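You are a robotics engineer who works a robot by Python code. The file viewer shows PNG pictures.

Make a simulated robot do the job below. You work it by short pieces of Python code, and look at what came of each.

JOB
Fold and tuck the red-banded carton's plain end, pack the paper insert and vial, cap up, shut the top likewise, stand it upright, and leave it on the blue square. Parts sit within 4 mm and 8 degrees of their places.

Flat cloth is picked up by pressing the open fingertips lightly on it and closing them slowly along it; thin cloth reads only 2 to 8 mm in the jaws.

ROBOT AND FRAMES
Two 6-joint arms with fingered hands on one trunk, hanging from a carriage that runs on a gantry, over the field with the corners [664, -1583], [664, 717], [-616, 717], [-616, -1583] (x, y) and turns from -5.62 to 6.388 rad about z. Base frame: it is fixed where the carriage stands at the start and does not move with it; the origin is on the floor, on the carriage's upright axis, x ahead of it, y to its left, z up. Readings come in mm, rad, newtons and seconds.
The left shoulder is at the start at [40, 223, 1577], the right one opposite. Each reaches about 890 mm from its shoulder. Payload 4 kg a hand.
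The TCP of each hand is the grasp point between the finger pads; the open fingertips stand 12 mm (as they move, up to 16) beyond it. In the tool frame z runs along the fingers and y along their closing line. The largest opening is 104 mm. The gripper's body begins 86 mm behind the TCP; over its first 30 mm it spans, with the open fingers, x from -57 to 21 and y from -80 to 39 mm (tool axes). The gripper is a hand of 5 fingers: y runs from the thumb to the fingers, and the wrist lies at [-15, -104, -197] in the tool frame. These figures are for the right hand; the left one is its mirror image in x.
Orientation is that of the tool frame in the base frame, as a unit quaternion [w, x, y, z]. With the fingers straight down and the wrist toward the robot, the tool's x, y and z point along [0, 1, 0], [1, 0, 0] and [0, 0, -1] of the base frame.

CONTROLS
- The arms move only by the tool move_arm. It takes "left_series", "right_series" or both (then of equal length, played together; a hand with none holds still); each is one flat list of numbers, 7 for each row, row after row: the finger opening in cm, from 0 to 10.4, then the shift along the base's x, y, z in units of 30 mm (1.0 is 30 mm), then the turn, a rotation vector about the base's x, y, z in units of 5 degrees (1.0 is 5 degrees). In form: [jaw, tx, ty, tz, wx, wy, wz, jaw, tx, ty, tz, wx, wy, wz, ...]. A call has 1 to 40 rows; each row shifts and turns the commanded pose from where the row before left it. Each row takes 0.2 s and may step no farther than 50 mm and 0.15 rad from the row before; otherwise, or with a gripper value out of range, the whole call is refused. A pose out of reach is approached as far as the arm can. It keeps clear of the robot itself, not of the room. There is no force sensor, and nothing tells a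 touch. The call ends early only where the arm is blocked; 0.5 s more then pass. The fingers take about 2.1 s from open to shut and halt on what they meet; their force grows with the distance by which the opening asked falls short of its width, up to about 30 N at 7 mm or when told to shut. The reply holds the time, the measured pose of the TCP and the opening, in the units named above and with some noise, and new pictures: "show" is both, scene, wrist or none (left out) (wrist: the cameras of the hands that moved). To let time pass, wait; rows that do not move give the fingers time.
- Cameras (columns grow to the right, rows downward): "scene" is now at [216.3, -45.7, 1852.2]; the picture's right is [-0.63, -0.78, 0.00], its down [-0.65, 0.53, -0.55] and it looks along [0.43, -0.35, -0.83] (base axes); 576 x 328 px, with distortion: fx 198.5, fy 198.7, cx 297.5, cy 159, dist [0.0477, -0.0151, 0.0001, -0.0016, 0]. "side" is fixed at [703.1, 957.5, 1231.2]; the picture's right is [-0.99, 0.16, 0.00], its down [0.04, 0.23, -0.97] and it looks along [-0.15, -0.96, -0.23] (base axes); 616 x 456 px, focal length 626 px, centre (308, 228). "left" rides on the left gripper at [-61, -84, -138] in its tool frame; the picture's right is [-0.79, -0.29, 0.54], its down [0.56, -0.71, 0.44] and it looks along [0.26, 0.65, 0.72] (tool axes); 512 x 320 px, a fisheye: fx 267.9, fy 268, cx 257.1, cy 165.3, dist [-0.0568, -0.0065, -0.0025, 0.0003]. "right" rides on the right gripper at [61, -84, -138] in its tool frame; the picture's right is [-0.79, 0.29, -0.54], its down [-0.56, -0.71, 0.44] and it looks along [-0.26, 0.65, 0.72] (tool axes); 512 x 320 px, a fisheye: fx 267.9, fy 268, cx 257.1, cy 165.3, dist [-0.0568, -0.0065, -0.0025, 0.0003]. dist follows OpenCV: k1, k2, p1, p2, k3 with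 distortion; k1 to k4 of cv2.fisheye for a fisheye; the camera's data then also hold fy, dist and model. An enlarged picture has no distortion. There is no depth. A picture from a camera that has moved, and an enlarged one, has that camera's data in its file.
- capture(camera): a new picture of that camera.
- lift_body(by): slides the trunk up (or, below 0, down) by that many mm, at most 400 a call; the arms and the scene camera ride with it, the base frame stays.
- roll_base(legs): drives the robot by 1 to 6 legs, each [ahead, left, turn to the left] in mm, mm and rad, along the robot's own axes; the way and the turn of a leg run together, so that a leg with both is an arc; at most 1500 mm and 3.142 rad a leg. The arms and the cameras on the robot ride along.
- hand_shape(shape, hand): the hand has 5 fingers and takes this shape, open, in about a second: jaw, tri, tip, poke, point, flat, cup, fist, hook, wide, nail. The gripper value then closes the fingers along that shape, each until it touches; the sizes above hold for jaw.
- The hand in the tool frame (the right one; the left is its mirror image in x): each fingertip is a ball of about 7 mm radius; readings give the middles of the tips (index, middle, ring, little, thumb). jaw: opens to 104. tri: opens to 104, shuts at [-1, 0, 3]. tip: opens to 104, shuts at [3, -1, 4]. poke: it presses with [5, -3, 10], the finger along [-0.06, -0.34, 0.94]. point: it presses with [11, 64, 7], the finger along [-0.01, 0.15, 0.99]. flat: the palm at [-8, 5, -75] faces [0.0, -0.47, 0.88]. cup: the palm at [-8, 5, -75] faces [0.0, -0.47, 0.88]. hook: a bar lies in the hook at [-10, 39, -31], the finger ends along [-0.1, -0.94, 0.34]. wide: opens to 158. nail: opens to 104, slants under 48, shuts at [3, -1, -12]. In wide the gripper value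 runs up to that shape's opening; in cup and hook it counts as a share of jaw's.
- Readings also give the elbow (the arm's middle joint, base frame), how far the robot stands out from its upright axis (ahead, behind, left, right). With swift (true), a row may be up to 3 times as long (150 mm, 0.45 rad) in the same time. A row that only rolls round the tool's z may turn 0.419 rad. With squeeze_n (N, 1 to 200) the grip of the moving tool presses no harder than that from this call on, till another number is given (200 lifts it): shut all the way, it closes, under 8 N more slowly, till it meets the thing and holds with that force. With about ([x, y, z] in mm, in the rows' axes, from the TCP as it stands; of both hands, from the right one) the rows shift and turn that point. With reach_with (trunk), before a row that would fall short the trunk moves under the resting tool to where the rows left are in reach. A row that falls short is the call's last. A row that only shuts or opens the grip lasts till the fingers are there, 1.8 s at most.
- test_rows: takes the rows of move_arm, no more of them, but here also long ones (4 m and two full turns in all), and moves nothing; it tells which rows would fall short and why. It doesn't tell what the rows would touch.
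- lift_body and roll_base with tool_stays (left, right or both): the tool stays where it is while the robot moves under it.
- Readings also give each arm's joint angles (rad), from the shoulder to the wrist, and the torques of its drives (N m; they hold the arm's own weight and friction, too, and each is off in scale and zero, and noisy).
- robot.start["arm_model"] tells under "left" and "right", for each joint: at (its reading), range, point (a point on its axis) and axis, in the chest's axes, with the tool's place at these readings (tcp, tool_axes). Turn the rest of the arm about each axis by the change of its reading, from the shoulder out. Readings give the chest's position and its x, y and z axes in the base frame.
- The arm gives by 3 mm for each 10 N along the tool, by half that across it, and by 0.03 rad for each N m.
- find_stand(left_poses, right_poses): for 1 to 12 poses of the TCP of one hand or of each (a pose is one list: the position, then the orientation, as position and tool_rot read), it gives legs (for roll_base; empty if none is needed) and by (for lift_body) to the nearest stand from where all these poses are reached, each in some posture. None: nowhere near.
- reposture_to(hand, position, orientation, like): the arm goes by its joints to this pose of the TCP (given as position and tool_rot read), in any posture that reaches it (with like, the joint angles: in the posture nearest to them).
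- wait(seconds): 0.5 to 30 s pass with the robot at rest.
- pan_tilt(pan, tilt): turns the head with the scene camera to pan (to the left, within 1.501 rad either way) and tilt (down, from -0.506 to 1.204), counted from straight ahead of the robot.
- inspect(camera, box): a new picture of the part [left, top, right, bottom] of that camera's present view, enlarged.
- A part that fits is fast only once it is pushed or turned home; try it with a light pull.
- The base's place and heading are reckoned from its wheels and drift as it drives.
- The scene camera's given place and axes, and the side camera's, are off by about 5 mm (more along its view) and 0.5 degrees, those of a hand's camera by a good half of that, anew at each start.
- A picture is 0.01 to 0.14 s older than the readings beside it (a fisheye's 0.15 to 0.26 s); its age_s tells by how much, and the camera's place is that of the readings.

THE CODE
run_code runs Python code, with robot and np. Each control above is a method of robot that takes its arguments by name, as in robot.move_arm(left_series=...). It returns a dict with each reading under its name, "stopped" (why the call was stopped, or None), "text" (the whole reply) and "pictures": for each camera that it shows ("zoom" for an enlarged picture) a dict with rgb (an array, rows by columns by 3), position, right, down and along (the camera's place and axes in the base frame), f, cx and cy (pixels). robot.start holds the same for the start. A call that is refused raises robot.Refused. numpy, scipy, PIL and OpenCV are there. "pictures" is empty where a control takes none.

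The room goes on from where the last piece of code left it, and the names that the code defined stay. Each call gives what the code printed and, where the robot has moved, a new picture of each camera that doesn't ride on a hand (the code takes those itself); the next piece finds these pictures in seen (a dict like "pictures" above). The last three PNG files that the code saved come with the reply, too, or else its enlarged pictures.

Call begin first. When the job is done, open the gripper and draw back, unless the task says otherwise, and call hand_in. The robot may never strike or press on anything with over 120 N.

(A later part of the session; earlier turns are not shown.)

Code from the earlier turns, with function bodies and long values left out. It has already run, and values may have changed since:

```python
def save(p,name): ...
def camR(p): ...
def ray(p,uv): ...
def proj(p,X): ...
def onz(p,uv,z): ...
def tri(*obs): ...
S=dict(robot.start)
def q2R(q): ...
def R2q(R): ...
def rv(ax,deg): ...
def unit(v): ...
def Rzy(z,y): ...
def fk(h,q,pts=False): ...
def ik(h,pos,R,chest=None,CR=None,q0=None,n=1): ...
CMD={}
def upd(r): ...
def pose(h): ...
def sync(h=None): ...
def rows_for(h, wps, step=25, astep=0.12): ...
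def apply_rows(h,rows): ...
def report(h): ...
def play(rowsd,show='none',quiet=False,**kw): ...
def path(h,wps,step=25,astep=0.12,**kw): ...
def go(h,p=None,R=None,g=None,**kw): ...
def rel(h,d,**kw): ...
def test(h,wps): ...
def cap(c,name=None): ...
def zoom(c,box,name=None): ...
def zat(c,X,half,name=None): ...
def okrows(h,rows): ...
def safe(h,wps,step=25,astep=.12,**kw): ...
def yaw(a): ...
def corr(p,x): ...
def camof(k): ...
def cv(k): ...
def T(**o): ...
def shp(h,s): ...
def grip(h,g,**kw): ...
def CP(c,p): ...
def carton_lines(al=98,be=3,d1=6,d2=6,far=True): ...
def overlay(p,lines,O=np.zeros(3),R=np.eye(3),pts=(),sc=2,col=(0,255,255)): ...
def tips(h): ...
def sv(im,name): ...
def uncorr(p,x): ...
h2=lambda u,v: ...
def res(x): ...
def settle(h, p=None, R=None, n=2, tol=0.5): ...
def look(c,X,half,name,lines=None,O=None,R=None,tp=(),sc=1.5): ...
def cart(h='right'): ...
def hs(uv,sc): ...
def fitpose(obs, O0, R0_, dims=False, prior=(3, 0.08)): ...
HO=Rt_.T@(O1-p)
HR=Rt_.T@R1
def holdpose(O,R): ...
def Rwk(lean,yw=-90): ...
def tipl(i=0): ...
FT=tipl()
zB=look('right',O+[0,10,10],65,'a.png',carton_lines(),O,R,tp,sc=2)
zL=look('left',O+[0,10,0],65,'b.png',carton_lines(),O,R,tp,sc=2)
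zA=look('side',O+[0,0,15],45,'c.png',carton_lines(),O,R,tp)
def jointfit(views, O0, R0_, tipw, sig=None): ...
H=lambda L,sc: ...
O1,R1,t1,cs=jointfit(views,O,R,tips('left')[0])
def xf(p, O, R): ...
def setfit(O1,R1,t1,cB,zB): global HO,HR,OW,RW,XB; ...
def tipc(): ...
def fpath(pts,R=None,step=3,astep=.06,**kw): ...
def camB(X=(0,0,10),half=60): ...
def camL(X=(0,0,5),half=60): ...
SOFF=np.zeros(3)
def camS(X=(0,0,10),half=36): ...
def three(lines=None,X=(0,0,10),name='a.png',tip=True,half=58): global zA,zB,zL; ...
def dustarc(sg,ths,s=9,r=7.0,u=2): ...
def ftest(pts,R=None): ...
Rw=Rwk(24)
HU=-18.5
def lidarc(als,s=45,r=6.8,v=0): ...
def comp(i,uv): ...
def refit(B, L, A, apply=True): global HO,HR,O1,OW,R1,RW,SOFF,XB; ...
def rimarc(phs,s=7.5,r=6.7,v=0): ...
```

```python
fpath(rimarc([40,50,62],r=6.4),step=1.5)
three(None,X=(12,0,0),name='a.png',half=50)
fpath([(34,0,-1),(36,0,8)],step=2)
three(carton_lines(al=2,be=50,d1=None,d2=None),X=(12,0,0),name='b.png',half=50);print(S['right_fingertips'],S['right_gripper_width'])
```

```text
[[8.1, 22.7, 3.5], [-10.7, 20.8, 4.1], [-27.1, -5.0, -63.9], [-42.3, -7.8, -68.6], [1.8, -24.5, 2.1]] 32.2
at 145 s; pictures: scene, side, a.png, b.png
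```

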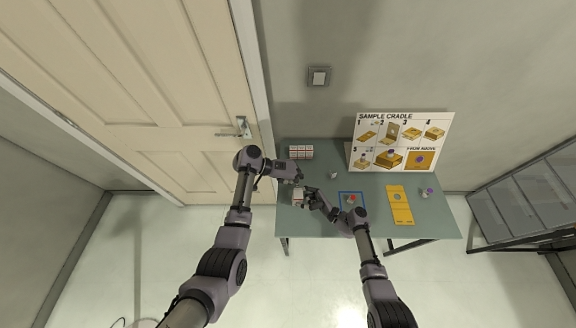

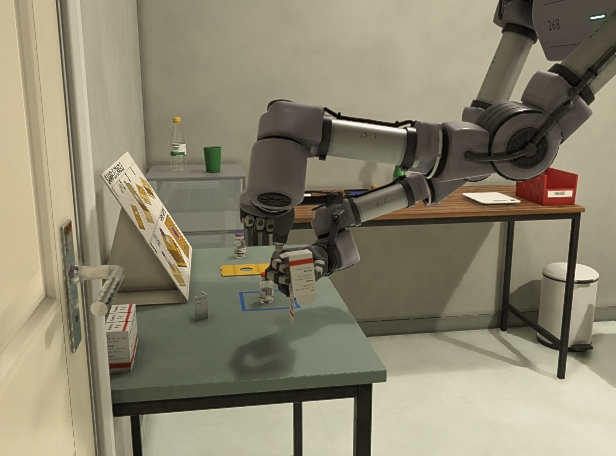

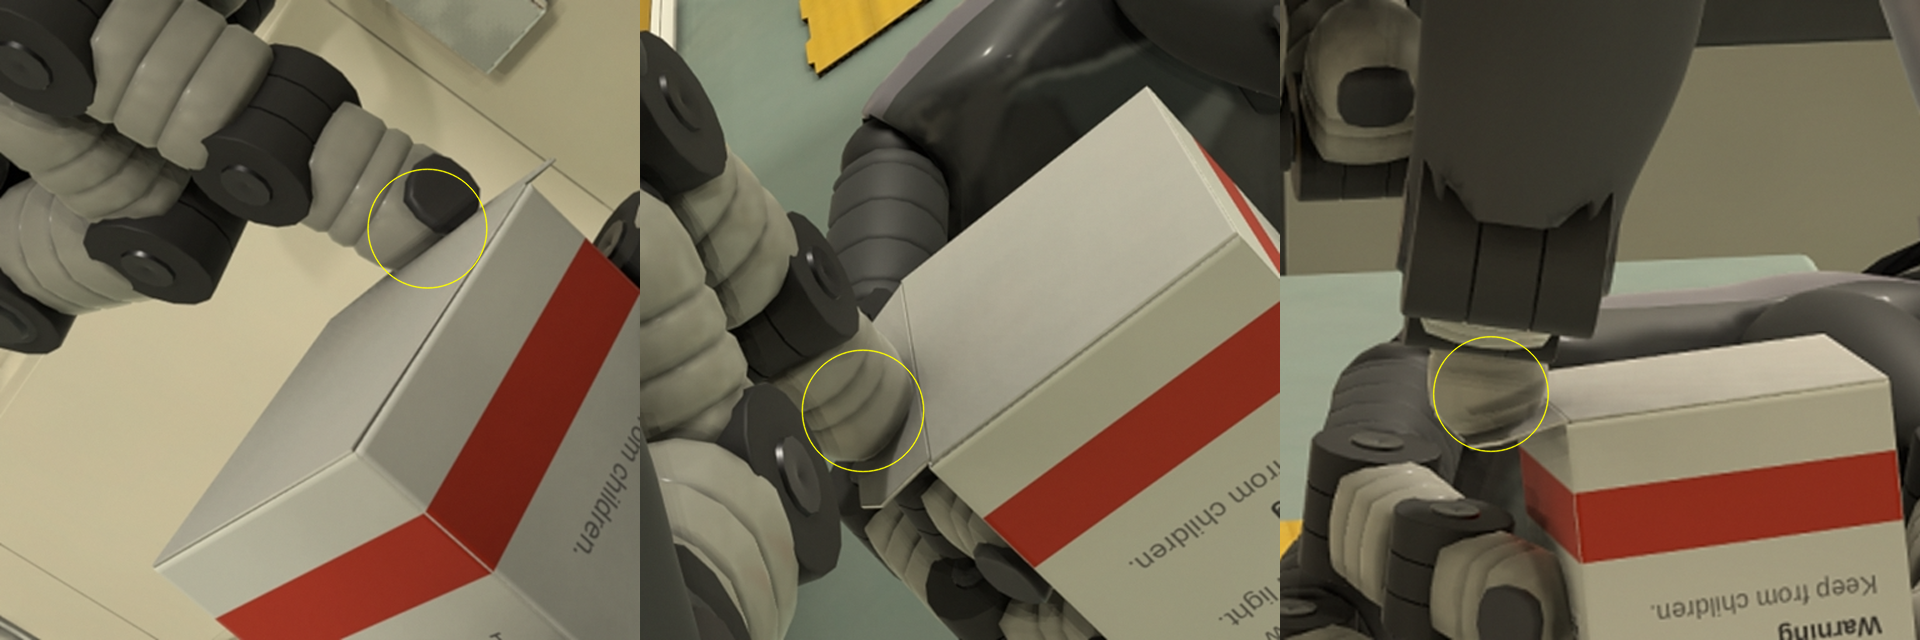

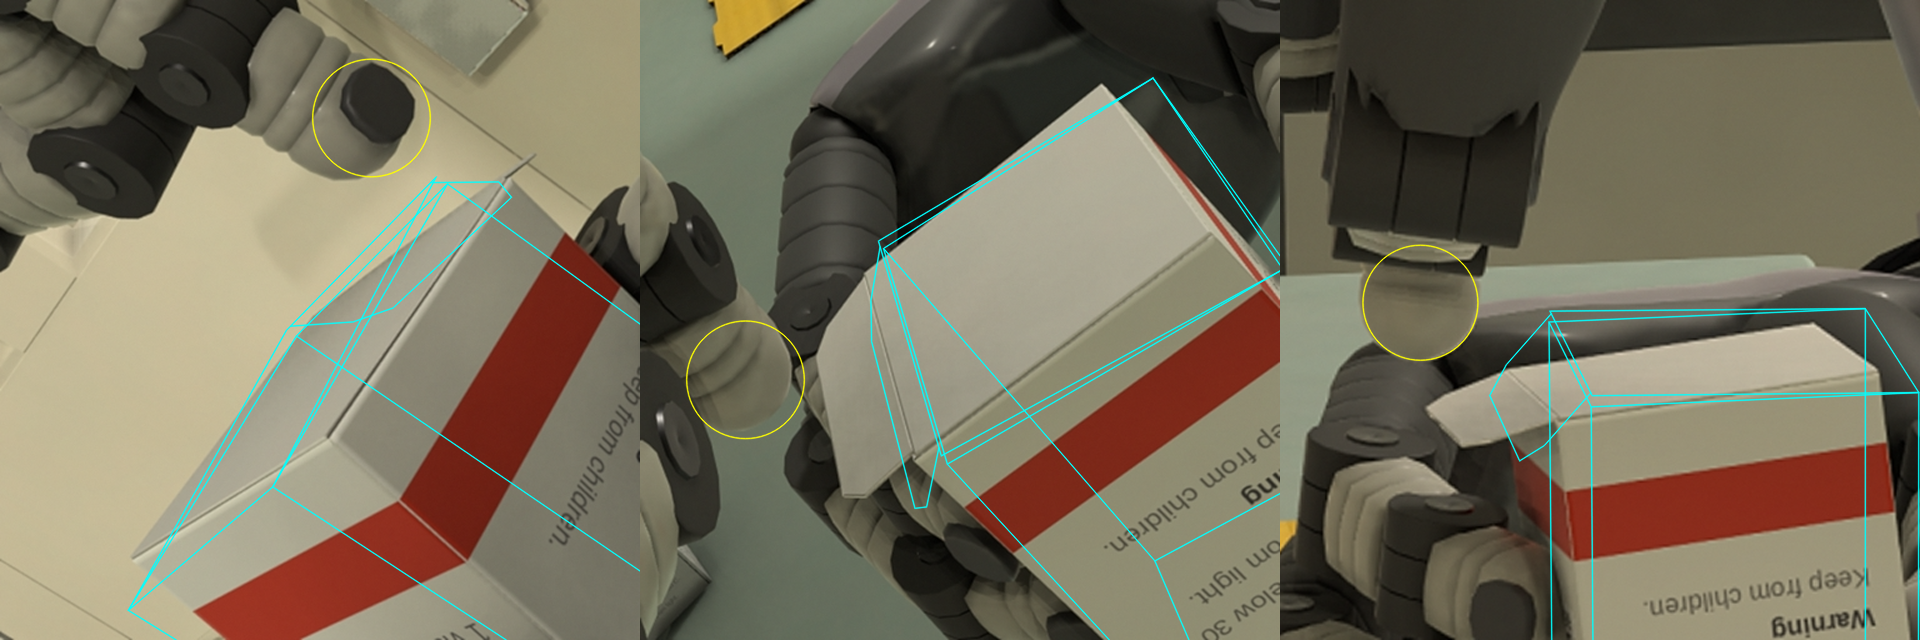

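```python
fpath([(30,25,35)],step=6)
three(None,X=(0,0,-30),name='a.png',half=70,tip=False)
print(S['right_fingertips'],S['right_gripper_width'],S['right_joint torques'])
z=camS((0,0,-25),40); sv(overlay(z,[],sc=2),'b.png')
```

```text
[[8.1, 22.7, 3.5], [-9.5, 20.9, 3.4], [-27.1, -5.0, -63.9], [-42.3, -7.8, -68.6], [0.2, -25.4, 2.9]] 33.5 [12.8, -1.73, 0.5, 7.19, 0.99, -0.39, -0.05]
at 147 s; pictures: scene, side, a.png, b.png
```

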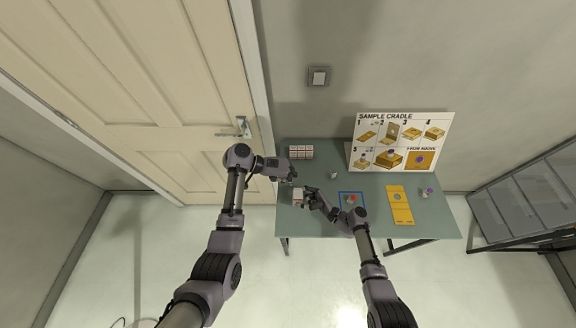

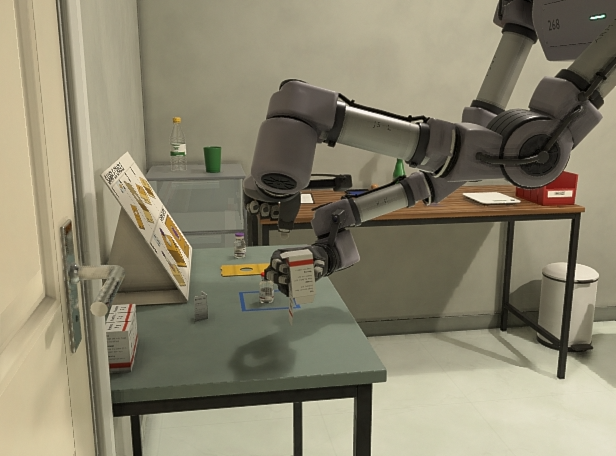

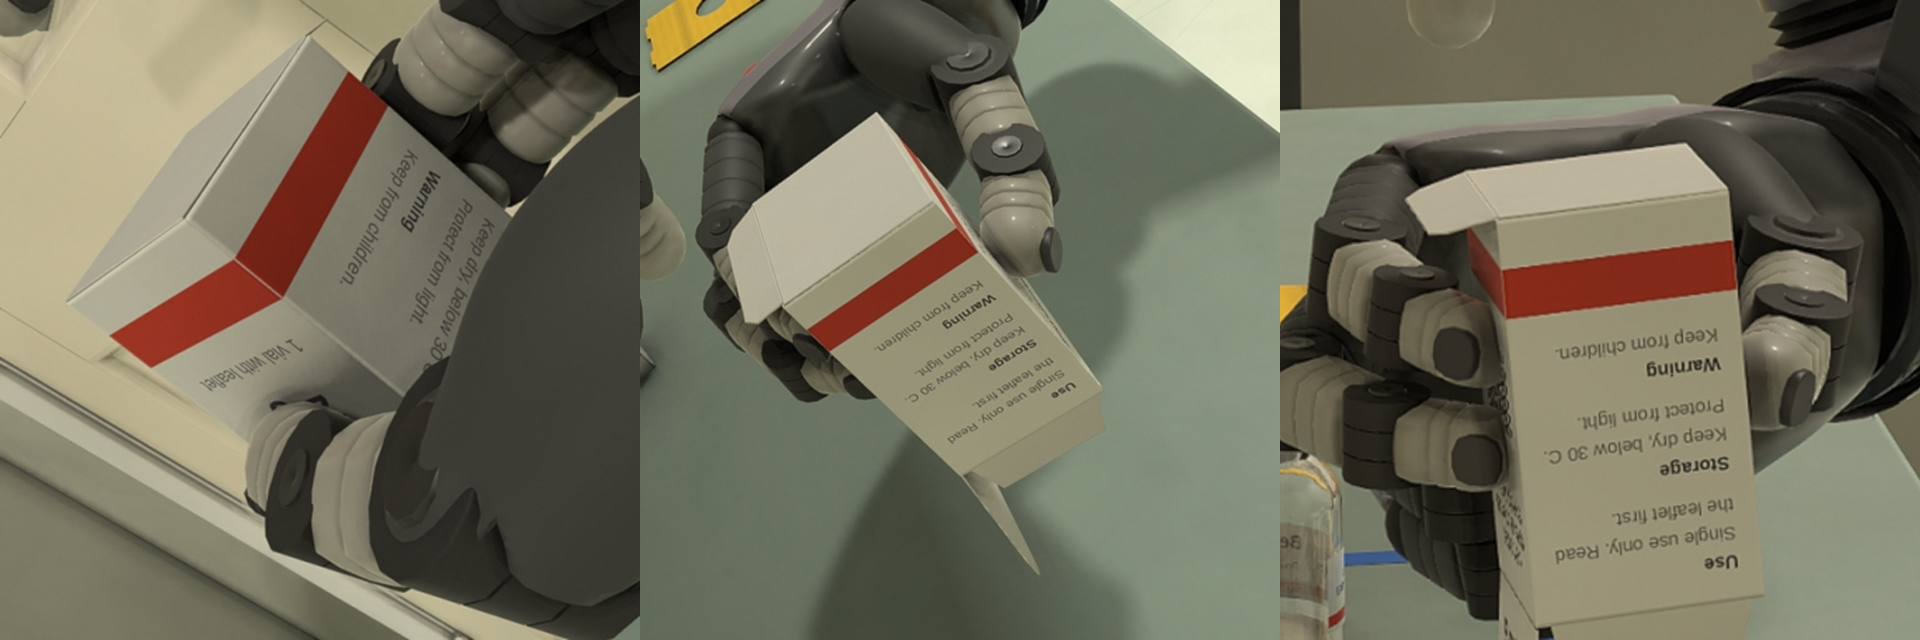

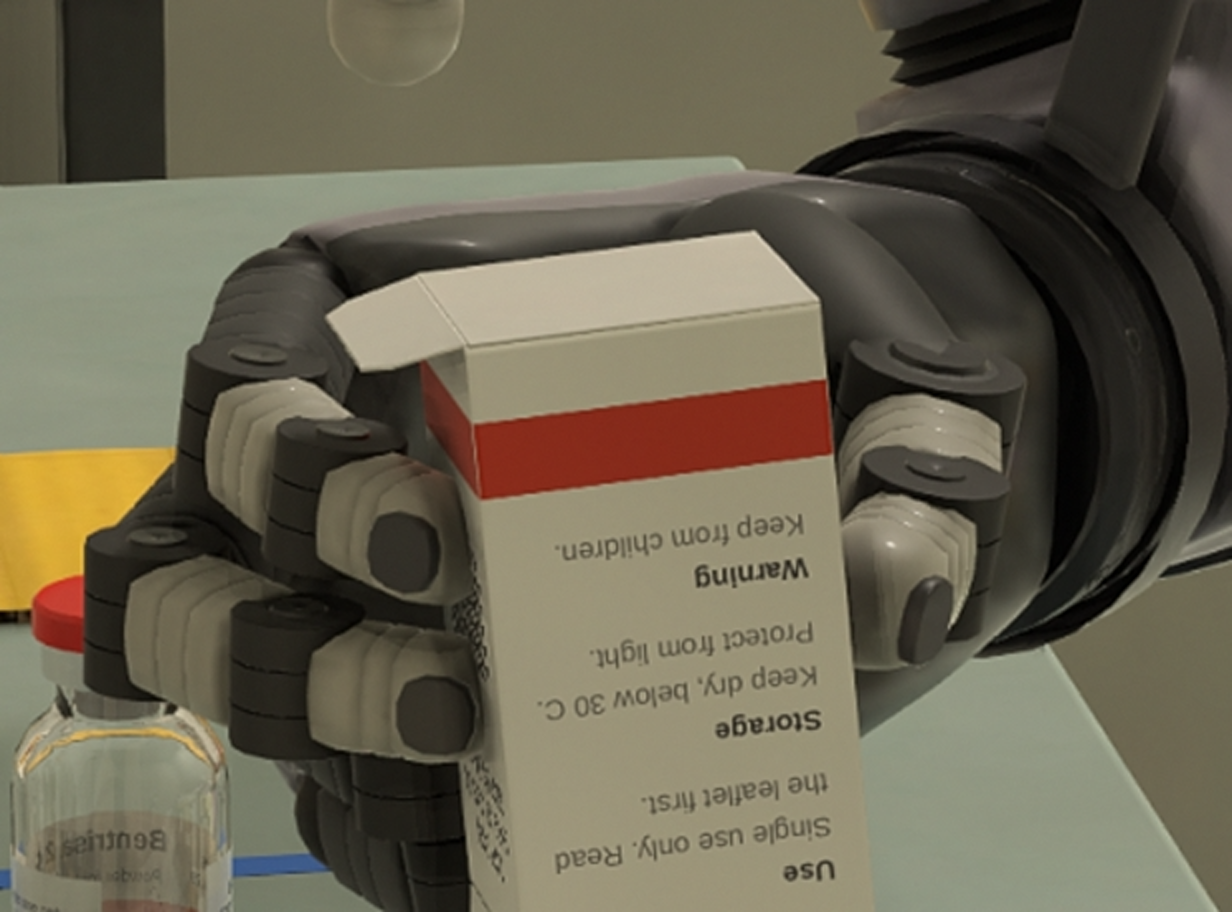

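```python
grip('right',24,squeeze_n=10); upd(robot.wait(seconds=1.5)); print(S['right_fingertips'],S['right_gripper_width'])
fpath([(10,12,25)],step=6)
three(None,X=(4,0,-12),name='a.png',half=66);
```

```text
[[7.9, 22.0, 3.8], [-10.0, 20.7, 3.3], [-26.6, -5.3, -65.5], [-42.6, -7.6, -70.3], [0.2, -24.9, 3.1]] 29.7
at 151 s; pictures: scene, side, a.png
```

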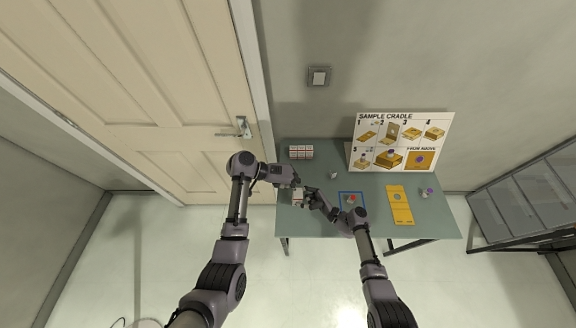

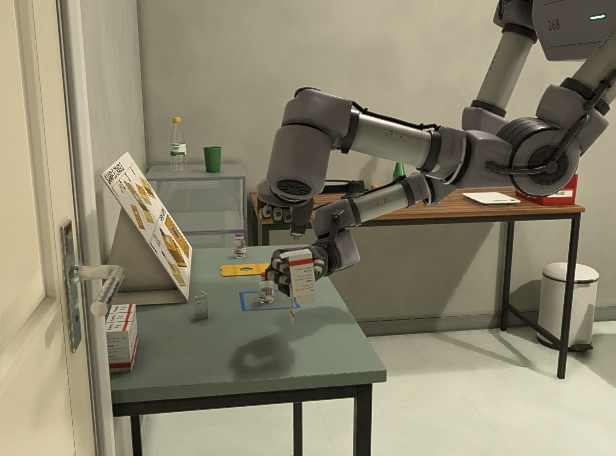

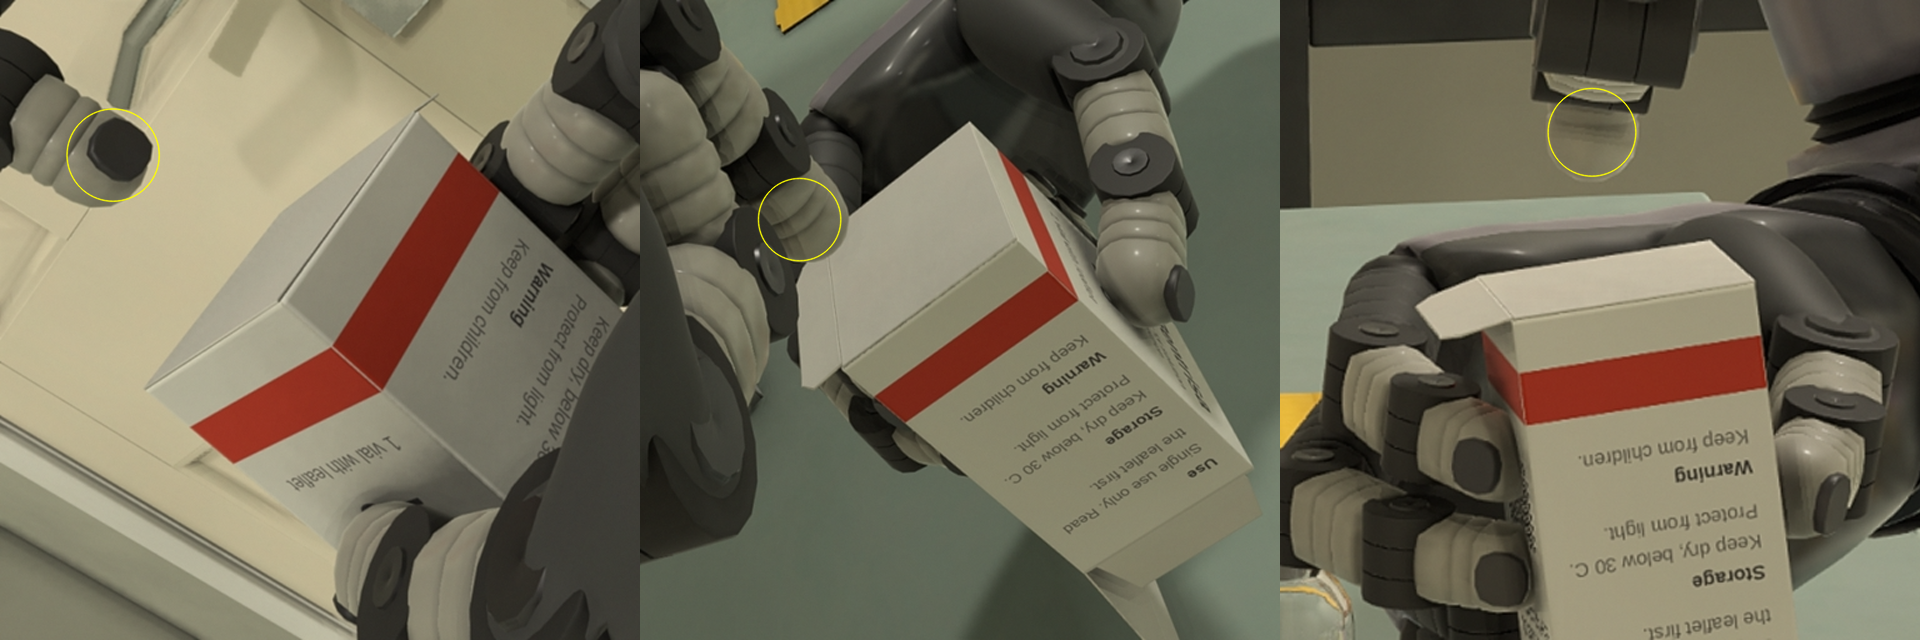

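```python
def ctri(*obs):
    # obs: (panel, composite uv)
    return tri(*[([zB,zL,zA][i],comp(i,uv)) for i,uv in obs])
print(ctri((0,(278,302)),(1,(970,122)),(2,(1711,241))),ctri((0,(145,388)),(1,(1019,240)),(2,(1754,279))),ctri((1,(843,367)),(2,(1517,322))),ctri((0,(419,111)),(2,(1478,278))))
refit([((1,-1,0),(419,111)),((-1,-1,0),(279,302)),((-1,1,0),(145,388)),('tip',(107,161))],
      [((1,1,0),(843,367)),((-1,1,0),(1019,241)),((-1,-1,0),(970,123)),((-1,1,1),(1253,469)),((1,1,1),(1086,571)),('tip',(806,221))],
      [((1,1,0),(1517,322)),((-1,1,0),(1754,280)),((-1,-1,0),(1711,242)),((1,-1,0),(1478,279)),('tip',(1593,137))])
print(RW, HO, HR)
three(carton_lines(al=0.5,be=14,d1=None,d2=None),X=(4,0,-5),name='a.png',half=56);
```

```text
(array([-14.25, -21.43,  -1.02]), array([0.61, 0.69, 1.06])) (array([-15.15,  15.92,   2.37]), array([0.63, 1.04, 0.98])) (array([21.88, 15.17, -3.22]), array([0.06, 0.06])) (array([ 23.83, -18.66,  -5.08]), array([0.42, 0.42]))
O [ 4.03 -2.33 -1.51] rot [4.89 6.11 1.69] tip shift [-0.39  1.02 -0.25] tip in carton [ 3.3  17.42 25.33]
res [ 0.35 -0.51  0.24 -0.19  0.28  1.42 -0.77 -1.02 -0.56  1.01 -2.04 -0.95  1.    0.1   1.55 -1.01 -0.53  1.15  0.73 -0.38 -2.29 -0.64  2.39  1.67
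  0.89 -0.99 -0.63 -0.9  -0.52  1.25]
cam [[ 0.4   0.03 -0.26]
 [-0.99 -0.3  -1.13]
 [-0.13  0.36 -1.06]]
tip now [ 3.3  17.42 25.33]
[[ 0.99 -0.02  0.11]
 [ 0.03  1.   -0.09]
 [-0.11  0.09  0.99]] [34.92  2.54 -0.68] [[-0.13  0.08  0.99]
 [ 0.99 -0.02  0.14]
 [ 0.03  1.   -0.07]]
at 152 s; pictures: scene, side, a.png
```

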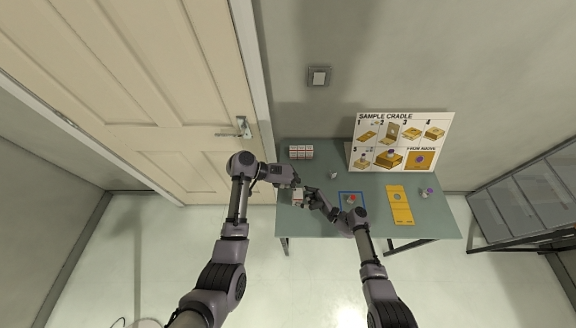

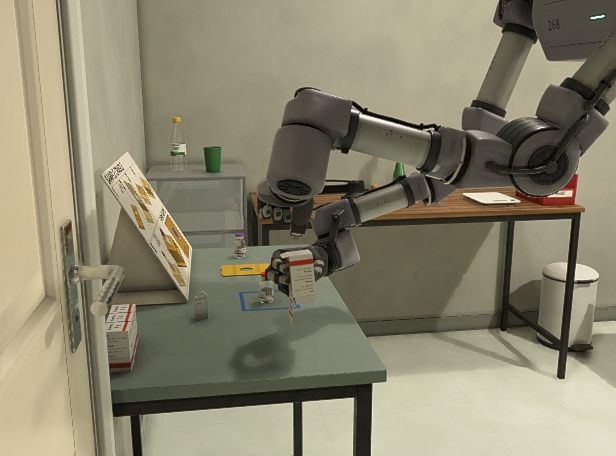

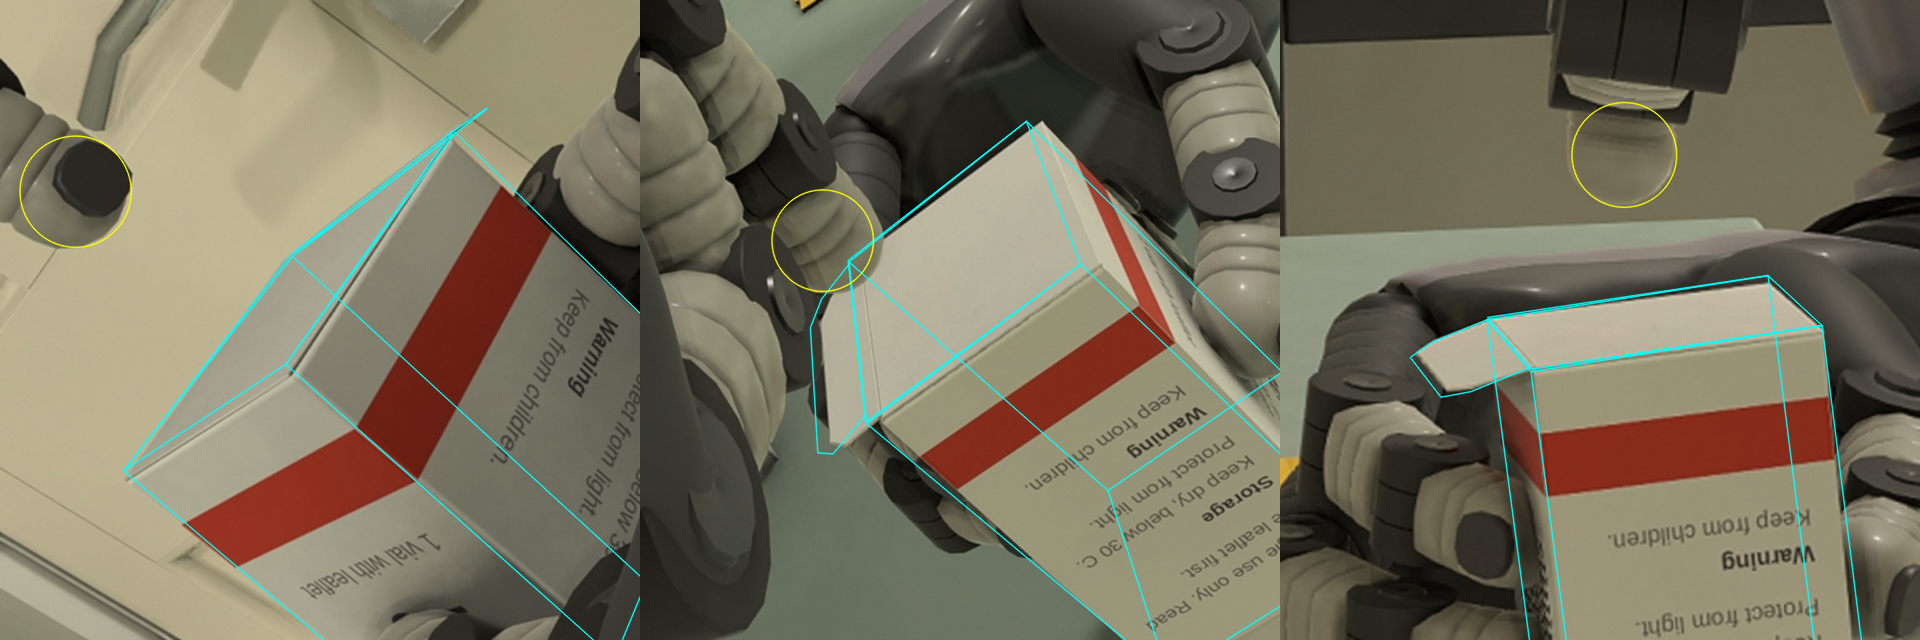

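```python
fpath([(10,75,45)],step=12)
# level the carton, carrying the fitted frames along
def move_carton(On,Rn,**kw):
    global OW,RW,O1,R1
    D=Rn@RW.T; p,R=CMD['right']
    safe('right',[(On+D@(p-OW),D@R)],step=8,astep=.05,quiet=True,**kw)
    O1=On+D@(O1-OW); R1=D@R1; OW=np.array(On,float); RW=Rn
move_carton(np.array([560,0,970.]),np.eye(3))
shp('left','tip'); grip('left',60,squeeze_n=3); upd(robot.wait(seconds=.5)); print(S['left_fingertips'])
def Rfork(yang,tilt=0):
    # fingers along -v ; tool y at angle yang in the u-w plane
    return RW@rv([1,0,0],tilt)@Rzy([0,-1,0],[np.cos(np.radians(yang)),0,np.sin(np.radians(yang))])
FT=tipl()
for a in (0,-35,-70,-105): print(a,ik('left',OW+[0,10,35],Rfork(a),q0=[.4,0,0,1.3,1.5,-1,0]))
fpath([(35,80,20)],Rfork(-10),step=15,astep=.12); report('left')
fpath([(36,34,-2)],step=8)
three(carton_lines(al=0.5,be=11,d1=None,d2=None),X=(10,5,-5),name='a.png',half=66);
```

```text
[[-9.3, 36.0, 4.1], [9.5, -4.3, -47.2], [26.3, -6.6, -55.0], [42.9, -10.4, -62.4], [-0.2, -37.9, 2.6]]
0 (array([ 0.11, -0.06,  0.  ,  1.47,  1.51, -0.92,  0.01]), np.float64(1.260762962764582e-15), np.float64(0.34488515813551535))
-35 (array([ 0.11, -0.15,  0.  ,  1.63,  0.94, -1.14,  0.89]), np.float64(8.350506246697726e-11), np.float64(0.25549704721812105))
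-70 (array([ 0.25, -0.16,  0.  ,  1.58,  0.77, -1.52,  1.5 ]), np.float64(3.671149569167673e-13), np.float64(0.23898821924323274))
-105 (array([ 0.44, -0.13,  0.  ,  1.34,  0.86, -1.83,  1.98]), np.float64(1.3699393194703773e-12), np.float64(0.17613213475162426))
left pos [558.4  86.5 987.6] err [0.47 2.4  0.51] aerr [-0.28  0.04  0.08] w 61.4 q [ 0.1   0.12  1.48  1.55 -0.95  0.23]
at 164 s; pictures: scene, side, a.png
```

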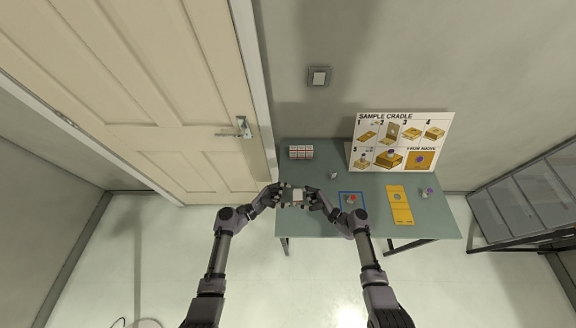

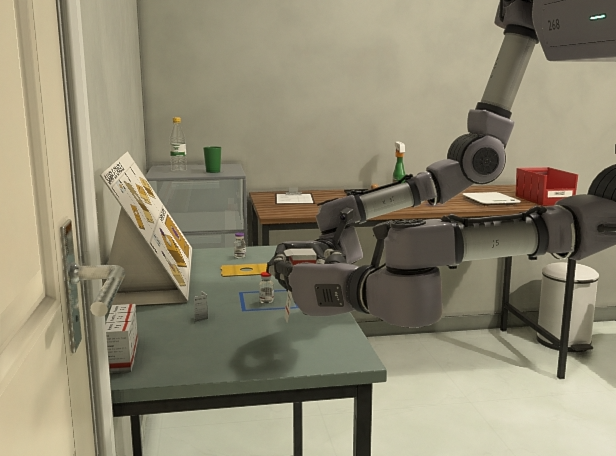

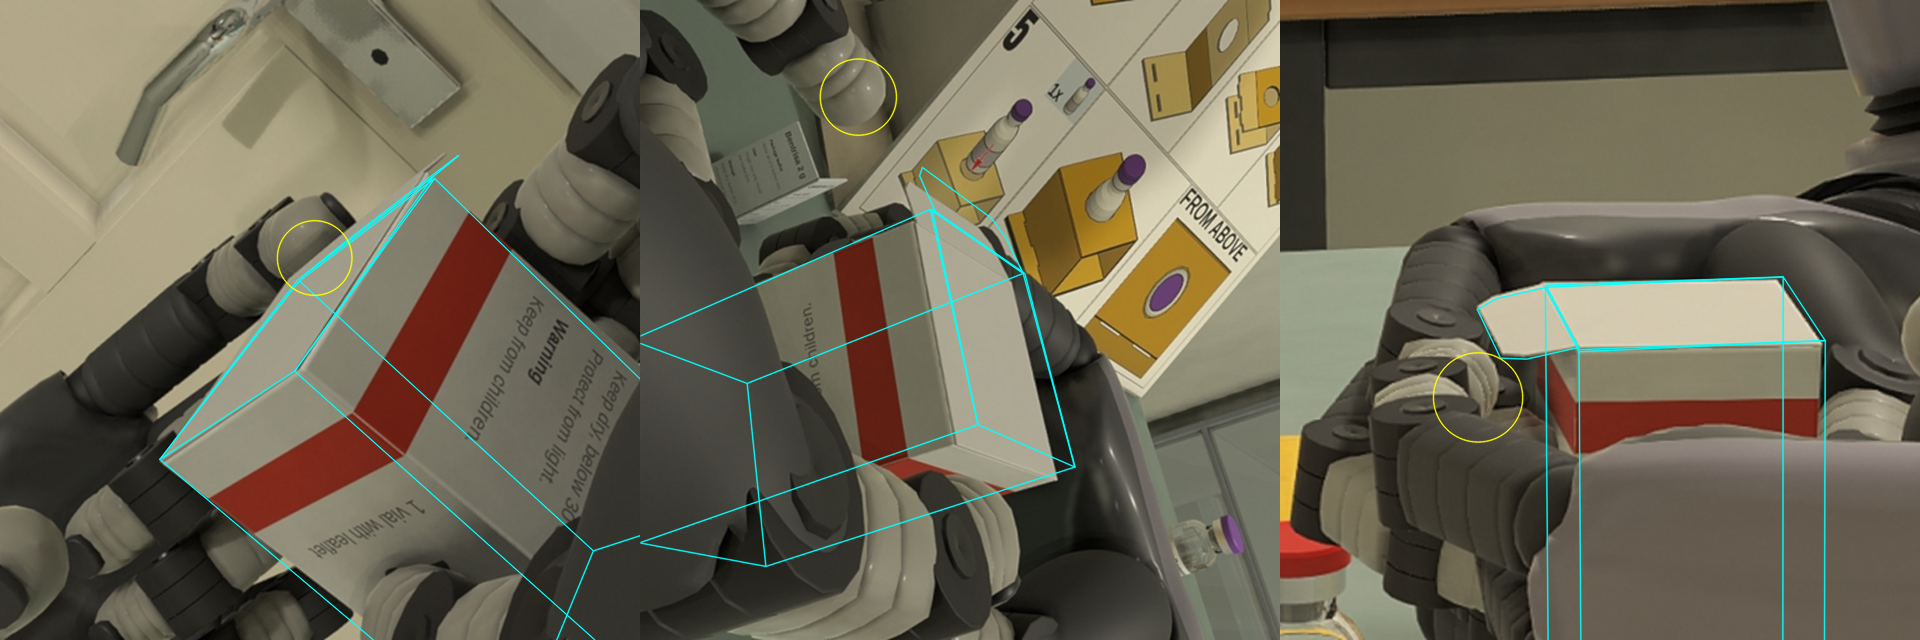

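```python
refit([((1,-1,0),(428,174)),((-1,-1,0),(296,374)),((-1,1,0),(163,461)),('tip',(296,235))],
      [((1,1,0),(917,223)),((-1,1,0),(956,446)),((-1,-1,0),(1057,480)),('tip',(848,90))],
      [((1,1,0),(1578,350)),((-1,1,0),(1822,344)),((-1,-1,0),(1779,281)),((1,-1,0),(1545,286))])
fpath([(31,30,-11),(30,12,-11)],step=4)
three(None,X=(15,5,-5),name='a.png',half=60)
fpath([(29.5,12,-3),(27.5,12,5)],step=2)
three(None,X=(15,5,0),name='b.png',half=60);
```

```text
O [-1.05 -0.03 -1.46] rot [-0.28 -1.82  0.31] tip shift [1.06 1.88 2.04] tip in carton [38.33 35.7   0.46]
res [ 0.5  -0.36  0.61 -0.4  -1.38  0.53  1.07  1.61 -0.8   0.45  0.56 -1.73 -0.35  1.53  1.37 -0.52 -0.09  0.    1.02  1.25  0.69 -0.15 -1.59 -1.08]
cam [[ 0.37  0.48 -0.21]
 [ 1.22 -1.03  0.27]
 [ 0.45  0.5  -0.84]]
tip now [38.33 35.7   0.46]
at 169 s; pictures: scene, side, a.png, b.png
```

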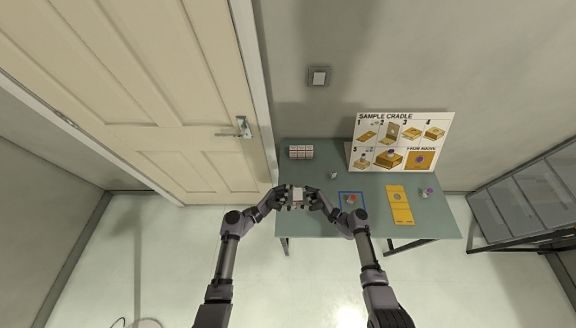

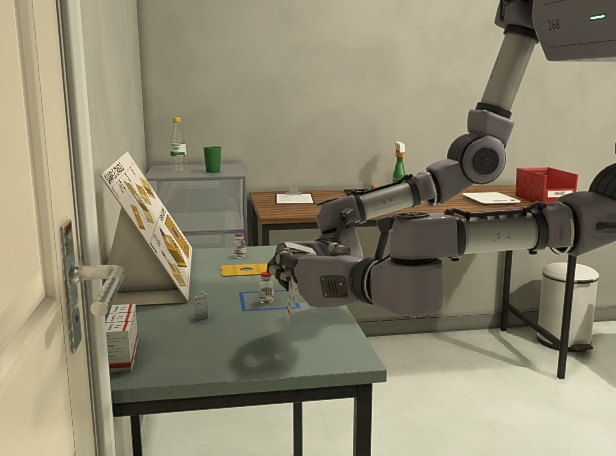

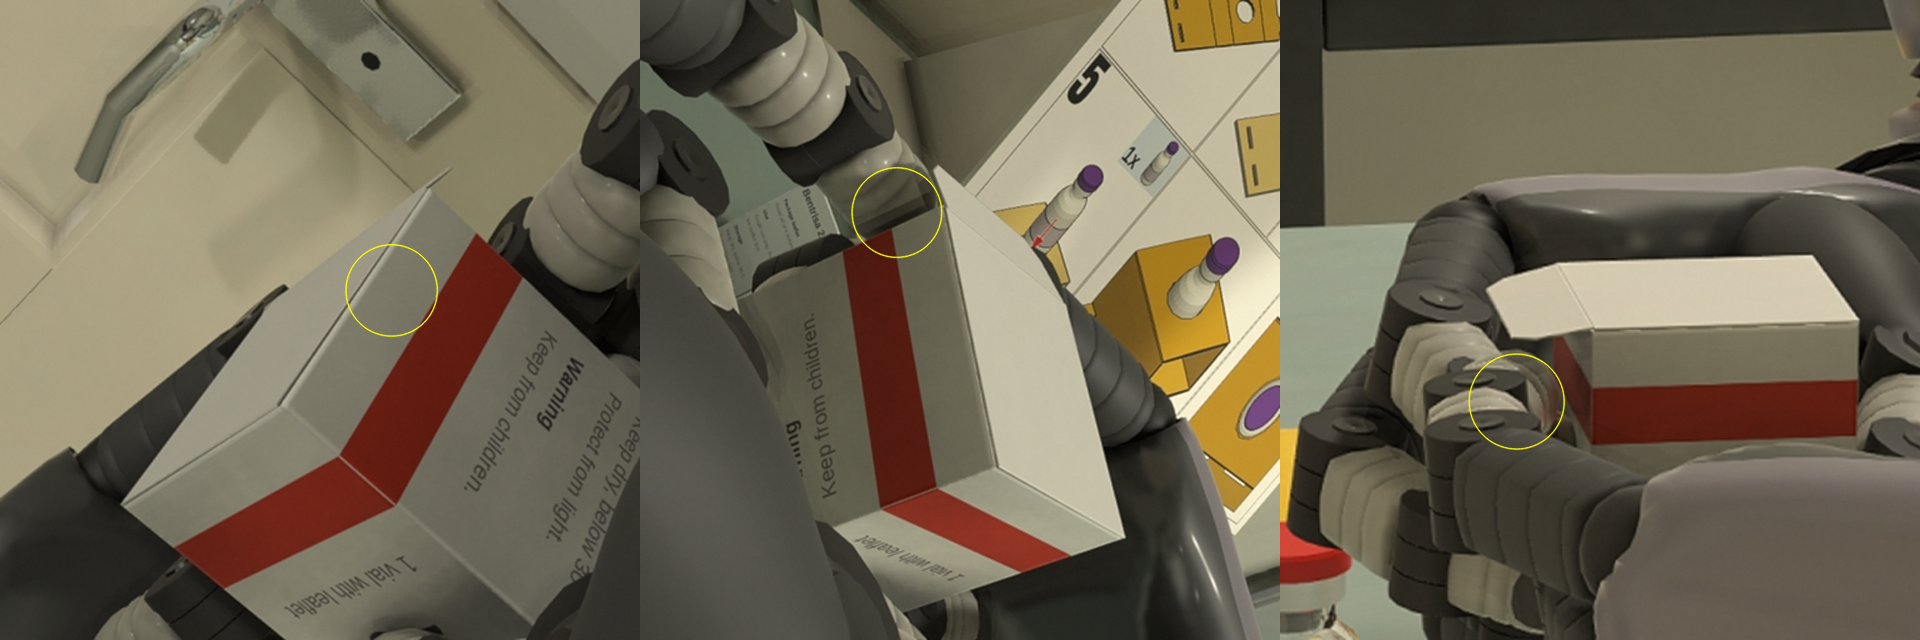

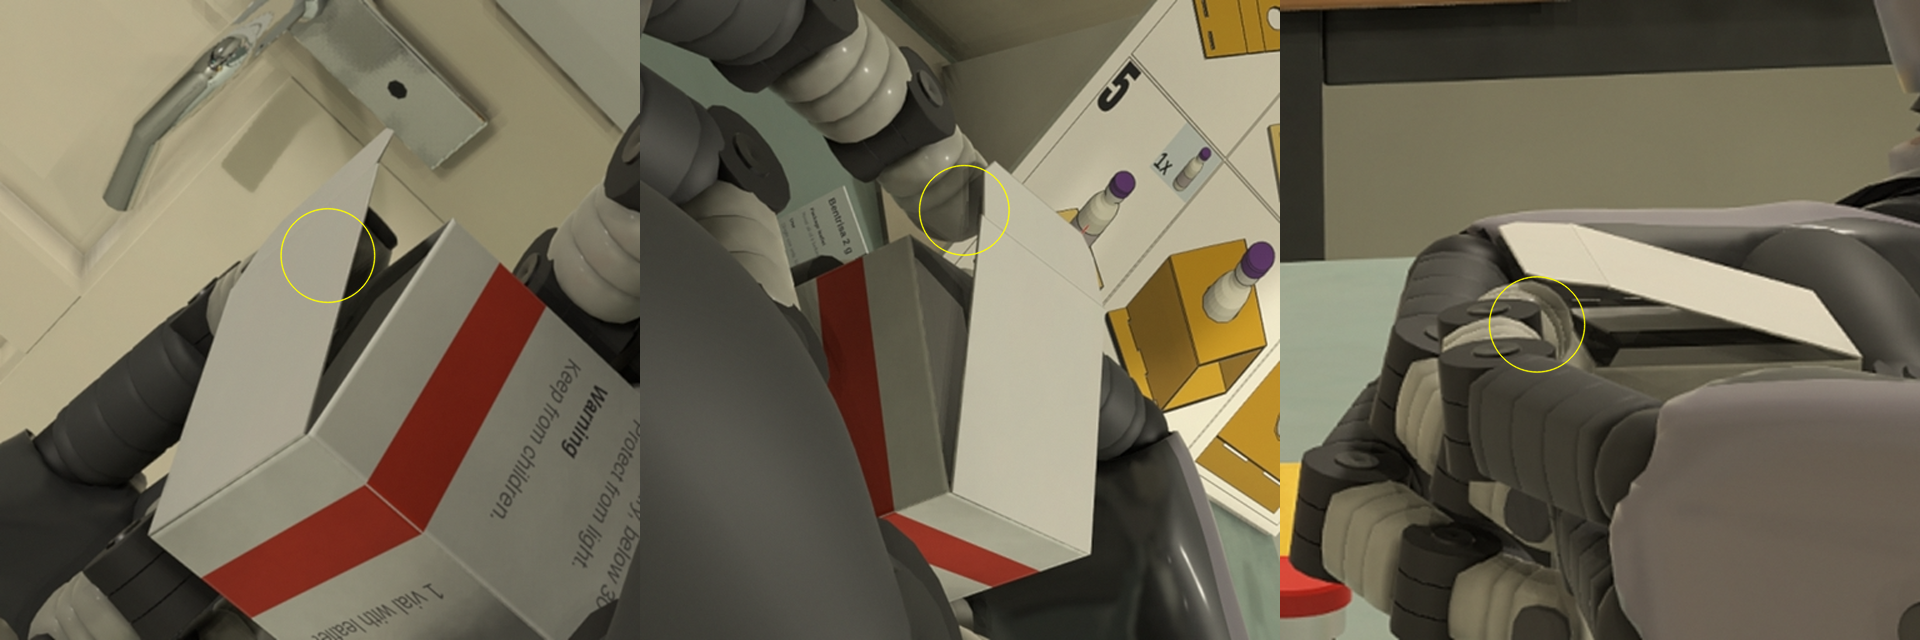

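```python
def lidpt(al,a,n,v=0):
    c,s=np.cos(np.radians(al)),np.sin(np.radians(al)); return np.array([HU+a*c+n*s,v,a*s-n*c])
fpath([lidpt(a,s_,6.9,12) for a,s_ in [(25,43),(35,40),(50,37),(65,35),(80,34),(90,34)]],step=4)
fpath([lidpt(90,34,14,14),lidpt(90,36,20,45)],step=8)
three(carton_lines(al=90,be=0,d1=None,d2=None),X=(-10,5,25),name='a.png',half=66)
grip('left',14,squeeze_n=10); upd(robot.wait(seconds=.5)); F14=np.array(S['left_fingertips']); print(F14[[0,4]],S['left_gripper_width'])
grip('left',4.5,squeeze_n=10); upd(robot.wait(seconds=.5)); F4=np.array(S['left_fingertips']); print(F4[[0,4]],S['left_gripper_width'])
FT=F4[0]; 
fpath([lidpt(90,36,6.9,42)],Rfork(-35),step=8)
upd(robot.wait(seconds=.5))
tp=[(RW.T@(CMD['left'][0]+CMD['left'][1]@F4[i]-OW),r_) for i,r_ in((0,6.6),(4,8.2))]
zB=camB((-18,20,35),55); zL=camL((-18,30,38),55)
sv(np.hstack([overlay(z,carton_lines(al=90,be=0,d1=None,d2=None),pts=tp,sc=1.8) for z in(zB,zL)]),'b.png')
```

```text
[[ -6.9  12.8   4.5]
 [  1.  -14.8   3.6]] 11.8
[[ -6.1   8.5   3.2]
 [ -0.2 -10.    3.2]] 4.7
at 181 s; pictures: scene, side, a.png, b.png
```

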